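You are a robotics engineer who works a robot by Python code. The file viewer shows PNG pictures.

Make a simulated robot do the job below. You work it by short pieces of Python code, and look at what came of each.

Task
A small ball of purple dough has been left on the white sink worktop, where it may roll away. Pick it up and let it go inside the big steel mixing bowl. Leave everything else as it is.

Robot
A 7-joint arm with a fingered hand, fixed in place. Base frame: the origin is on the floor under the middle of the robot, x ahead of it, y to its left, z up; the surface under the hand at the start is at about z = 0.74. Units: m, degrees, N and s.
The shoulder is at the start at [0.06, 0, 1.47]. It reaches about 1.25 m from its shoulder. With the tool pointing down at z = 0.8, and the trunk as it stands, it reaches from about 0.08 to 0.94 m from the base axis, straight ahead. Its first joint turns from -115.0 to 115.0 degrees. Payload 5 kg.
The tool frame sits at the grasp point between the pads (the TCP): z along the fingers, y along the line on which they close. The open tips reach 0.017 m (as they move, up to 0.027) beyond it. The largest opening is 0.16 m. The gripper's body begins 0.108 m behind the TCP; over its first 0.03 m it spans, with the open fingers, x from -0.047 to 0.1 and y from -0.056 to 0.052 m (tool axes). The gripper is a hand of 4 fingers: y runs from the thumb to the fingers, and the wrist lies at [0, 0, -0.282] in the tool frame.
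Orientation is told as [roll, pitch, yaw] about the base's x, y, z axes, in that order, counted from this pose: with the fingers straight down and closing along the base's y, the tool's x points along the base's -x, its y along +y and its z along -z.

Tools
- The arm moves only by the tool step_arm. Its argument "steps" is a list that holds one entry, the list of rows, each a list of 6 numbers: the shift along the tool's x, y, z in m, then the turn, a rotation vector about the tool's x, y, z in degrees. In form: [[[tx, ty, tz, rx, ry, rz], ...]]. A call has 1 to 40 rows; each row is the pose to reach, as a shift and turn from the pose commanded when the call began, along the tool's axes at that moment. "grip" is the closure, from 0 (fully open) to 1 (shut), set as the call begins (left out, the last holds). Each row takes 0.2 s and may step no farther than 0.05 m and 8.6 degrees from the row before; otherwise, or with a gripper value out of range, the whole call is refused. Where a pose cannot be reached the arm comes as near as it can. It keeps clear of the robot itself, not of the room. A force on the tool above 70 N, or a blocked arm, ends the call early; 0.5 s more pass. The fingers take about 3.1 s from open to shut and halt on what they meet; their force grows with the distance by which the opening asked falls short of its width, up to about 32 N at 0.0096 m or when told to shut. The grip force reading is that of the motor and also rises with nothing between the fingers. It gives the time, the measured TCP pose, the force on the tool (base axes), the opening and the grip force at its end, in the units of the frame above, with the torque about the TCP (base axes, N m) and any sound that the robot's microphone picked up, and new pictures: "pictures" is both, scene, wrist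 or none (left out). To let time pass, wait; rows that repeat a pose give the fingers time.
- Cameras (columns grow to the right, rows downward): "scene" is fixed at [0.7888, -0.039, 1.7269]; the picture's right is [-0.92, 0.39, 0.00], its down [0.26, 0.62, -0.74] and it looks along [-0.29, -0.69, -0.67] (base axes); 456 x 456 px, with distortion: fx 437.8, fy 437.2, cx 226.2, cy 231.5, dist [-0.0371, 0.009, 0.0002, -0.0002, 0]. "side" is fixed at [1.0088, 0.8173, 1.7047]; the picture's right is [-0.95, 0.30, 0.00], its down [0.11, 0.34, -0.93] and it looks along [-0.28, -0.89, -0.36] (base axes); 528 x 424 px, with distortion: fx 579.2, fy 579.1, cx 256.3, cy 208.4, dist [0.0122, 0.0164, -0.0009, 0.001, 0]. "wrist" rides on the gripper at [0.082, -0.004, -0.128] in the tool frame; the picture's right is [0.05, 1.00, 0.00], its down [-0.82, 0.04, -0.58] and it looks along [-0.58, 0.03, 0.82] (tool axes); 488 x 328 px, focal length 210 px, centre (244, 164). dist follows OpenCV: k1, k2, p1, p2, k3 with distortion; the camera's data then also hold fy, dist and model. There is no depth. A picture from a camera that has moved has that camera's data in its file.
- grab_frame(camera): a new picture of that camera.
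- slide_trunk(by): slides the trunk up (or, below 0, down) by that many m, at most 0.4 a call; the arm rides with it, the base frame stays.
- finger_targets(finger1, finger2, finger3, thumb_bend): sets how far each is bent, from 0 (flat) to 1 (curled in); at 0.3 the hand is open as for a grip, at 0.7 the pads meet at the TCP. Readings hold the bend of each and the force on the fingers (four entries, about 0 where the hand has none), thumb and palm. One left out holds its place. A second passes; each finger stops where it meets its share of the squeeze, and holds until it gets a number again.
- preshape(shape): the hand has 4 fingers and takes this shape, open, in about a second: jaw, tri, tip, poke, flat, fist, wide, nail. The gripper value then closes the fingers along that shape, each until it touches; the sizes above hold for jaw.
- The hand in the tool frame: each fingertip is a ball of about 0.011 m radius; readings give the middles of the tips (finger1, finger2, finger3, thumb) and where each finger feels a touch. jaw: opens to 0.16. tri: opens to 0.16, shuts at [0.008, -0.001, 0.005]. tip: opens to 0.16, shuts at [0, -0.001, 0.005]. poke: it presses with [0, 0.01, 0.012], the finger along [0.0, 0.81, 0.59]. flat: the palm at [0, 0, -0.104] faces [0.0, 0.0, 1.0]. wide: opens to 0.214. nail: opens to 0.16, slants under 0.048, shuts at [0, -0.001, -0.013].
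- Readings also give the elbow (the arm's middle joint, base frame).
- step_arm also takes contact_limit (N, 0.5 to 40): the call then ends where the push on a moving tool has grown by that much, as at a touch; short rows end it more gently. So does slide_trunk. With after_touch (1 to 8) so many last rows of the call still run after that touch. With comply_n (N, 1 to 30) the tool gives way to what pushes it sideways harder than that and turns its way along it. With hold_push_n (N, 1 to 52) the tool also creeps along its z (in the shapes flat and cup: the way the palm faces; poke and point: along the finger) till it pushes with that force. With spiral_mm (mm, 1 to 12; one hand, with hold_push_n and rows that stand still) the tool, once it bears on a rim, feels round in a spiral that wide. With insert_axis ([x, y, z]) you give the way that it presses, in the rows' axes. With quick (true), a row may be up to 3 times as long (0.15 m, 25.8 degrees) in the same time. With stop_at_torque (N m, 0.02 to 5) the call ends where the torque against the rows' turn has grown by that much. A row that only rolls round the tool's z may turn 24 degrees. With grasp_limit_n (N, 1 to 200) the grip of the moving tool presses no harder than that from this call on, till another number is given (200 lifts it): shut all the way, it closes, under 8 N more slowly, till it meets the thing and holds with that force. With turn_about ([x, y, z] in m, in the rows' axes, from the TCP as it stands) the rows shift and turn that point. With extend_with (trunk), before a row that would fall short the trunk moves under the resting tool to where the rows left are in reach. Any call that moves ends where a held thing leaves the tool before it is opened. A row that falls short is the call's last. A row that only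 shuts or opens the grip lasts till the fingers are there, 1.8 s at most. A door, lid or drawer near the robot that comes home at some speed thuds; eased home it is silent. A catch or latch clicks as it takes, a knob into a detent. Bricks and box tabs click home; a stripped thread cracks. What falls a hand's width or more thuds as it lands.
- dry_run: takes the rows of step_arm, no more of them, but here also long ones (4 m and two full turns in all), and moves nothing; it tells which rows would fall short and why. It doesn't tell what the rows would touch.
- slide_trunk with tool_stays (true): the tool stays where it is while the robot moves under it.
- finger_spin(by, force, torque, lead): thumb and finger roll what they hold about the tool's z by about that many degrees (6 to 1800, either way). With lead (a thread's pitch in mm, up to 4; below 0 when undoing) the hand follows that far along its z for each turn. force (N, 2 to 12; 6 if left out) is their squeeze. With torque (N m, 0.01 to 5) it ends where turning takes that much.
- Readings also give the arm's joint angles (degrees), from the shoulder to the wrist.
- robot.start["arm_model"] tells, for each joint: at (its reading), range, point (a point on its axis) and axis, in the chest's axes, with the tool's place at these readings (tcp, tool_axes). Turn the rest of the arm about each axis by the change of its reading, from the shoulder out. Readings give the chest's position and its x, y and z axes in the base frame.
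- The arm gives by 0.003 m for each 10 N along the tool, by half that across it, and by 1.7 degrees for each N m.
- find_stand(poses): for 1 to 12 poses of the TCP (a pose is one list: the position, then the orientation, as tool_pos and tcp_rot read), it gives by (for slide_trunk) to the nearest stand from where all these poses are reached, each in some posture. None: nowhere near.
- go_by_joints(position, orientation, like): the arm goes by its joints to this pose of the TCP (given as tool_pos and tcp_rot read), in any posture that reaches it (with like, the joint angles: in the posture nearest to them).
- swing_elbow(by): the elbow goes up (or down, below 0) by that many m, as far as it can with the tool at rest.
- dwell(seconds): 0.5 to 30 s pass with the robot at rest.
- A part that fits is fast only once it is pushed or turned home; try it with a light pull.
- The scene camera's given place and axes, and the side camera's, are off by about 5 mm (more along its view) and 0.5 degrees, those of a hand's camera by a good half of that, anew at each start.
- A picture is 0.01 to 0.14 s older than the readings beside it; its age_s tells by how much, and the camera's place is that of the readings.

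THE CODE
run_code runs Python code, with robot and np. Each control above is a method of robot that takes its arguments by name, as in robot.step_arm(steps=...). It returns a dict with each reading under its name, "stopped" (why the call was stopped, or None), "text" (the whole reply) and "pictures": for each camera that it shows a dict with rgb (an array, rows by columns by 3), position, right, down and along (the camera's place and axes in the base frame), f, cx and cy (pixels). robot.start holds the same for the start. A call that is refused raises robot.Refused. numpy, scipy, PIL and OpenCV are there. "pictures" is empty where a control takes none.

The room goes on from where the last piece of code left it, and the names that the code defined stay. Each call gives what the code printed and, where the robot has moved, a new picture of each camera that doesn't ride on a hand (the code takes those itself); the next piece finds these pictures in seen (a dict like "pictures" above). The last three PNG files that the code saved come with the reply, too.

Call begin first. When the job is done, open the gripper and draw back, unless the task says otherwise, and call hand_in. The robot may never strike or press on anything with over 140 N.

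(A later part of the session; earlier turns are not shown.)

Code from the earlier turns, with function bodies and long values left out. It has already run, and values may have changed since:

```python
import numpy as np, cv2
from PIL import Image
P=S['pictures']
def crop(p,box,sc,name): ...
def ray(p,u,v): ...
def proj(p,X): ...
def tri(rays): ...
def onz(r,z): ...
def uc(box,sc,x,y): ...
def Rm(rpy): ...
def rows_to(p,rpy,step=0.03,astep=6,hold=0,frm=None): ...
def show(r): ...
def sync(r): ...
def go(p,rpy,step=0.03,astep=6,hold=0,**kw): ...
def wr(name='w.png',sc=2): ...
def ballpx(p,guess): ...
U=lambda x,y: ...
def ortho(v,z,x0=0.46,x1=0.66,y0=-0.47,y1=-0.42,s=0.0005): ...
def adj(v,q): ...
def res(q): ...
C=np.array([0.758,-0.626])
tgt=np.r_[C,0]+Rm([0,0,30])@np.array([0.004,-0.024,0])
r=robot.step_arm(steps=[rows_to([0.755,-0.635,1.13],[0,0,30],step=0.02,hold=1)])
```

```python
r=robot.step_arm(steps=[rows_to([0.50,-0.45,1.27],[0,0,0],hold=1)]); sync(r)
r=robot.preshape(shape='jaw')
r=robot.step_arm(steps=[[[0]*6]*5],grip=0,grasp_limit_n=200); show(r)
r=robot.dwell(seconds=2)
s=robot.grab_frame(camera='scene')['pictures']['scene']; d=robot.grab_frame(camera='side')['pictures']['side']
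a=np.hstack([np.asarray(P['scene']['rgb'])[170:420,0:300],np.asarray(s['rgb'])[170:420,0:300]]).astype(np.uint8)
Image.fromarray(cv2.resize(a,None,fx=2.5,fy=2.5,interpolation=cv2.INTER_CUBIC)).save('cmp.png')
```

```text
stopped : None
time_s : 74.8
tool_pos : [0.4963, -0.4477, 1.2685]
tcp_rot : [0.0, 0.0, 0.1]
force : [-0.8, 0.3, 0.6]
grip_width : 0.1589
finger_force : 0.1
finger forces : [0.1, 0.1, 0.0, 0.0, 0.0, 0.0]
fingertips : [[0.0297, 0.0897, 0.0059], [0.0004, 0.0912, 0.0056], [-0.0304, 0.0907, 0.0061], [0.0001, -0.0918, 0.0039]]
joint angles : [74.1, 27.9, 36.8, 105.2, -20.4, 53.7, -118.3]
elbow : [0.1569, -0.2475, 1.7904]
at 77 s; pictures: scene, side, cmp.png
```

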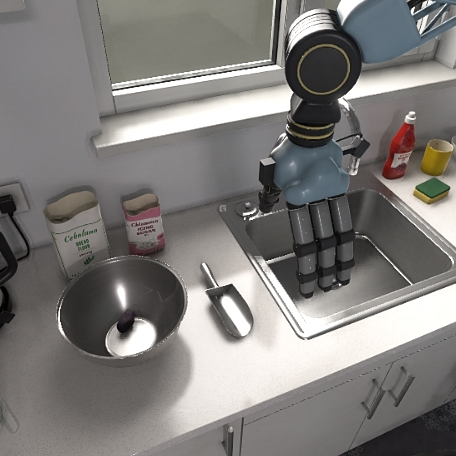

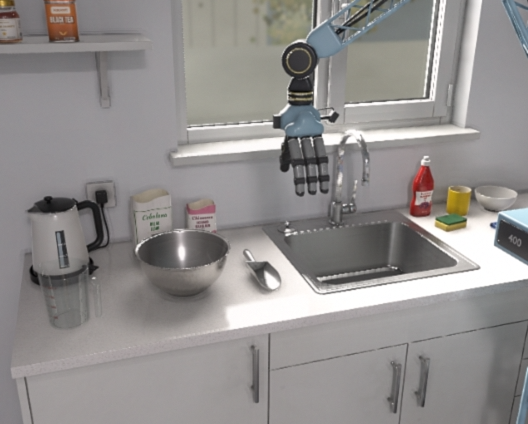

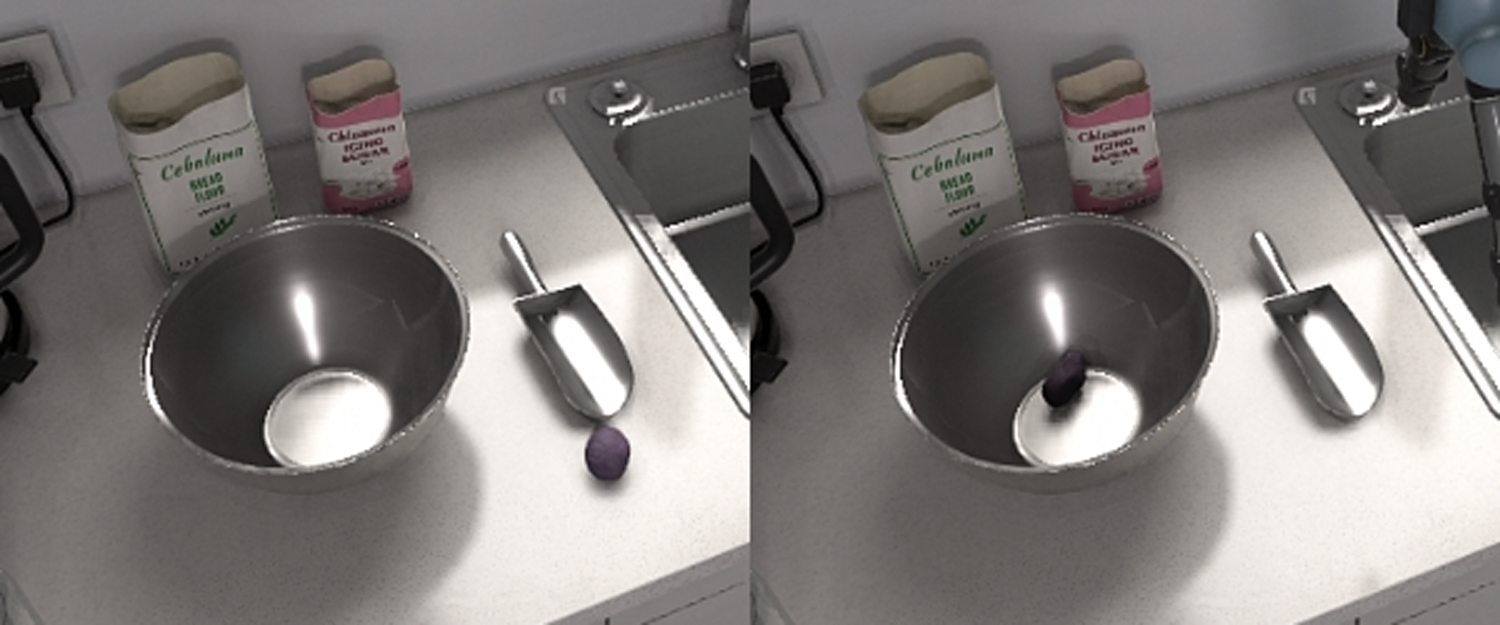

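Request:
hand_in()

```text
Handed in.
```

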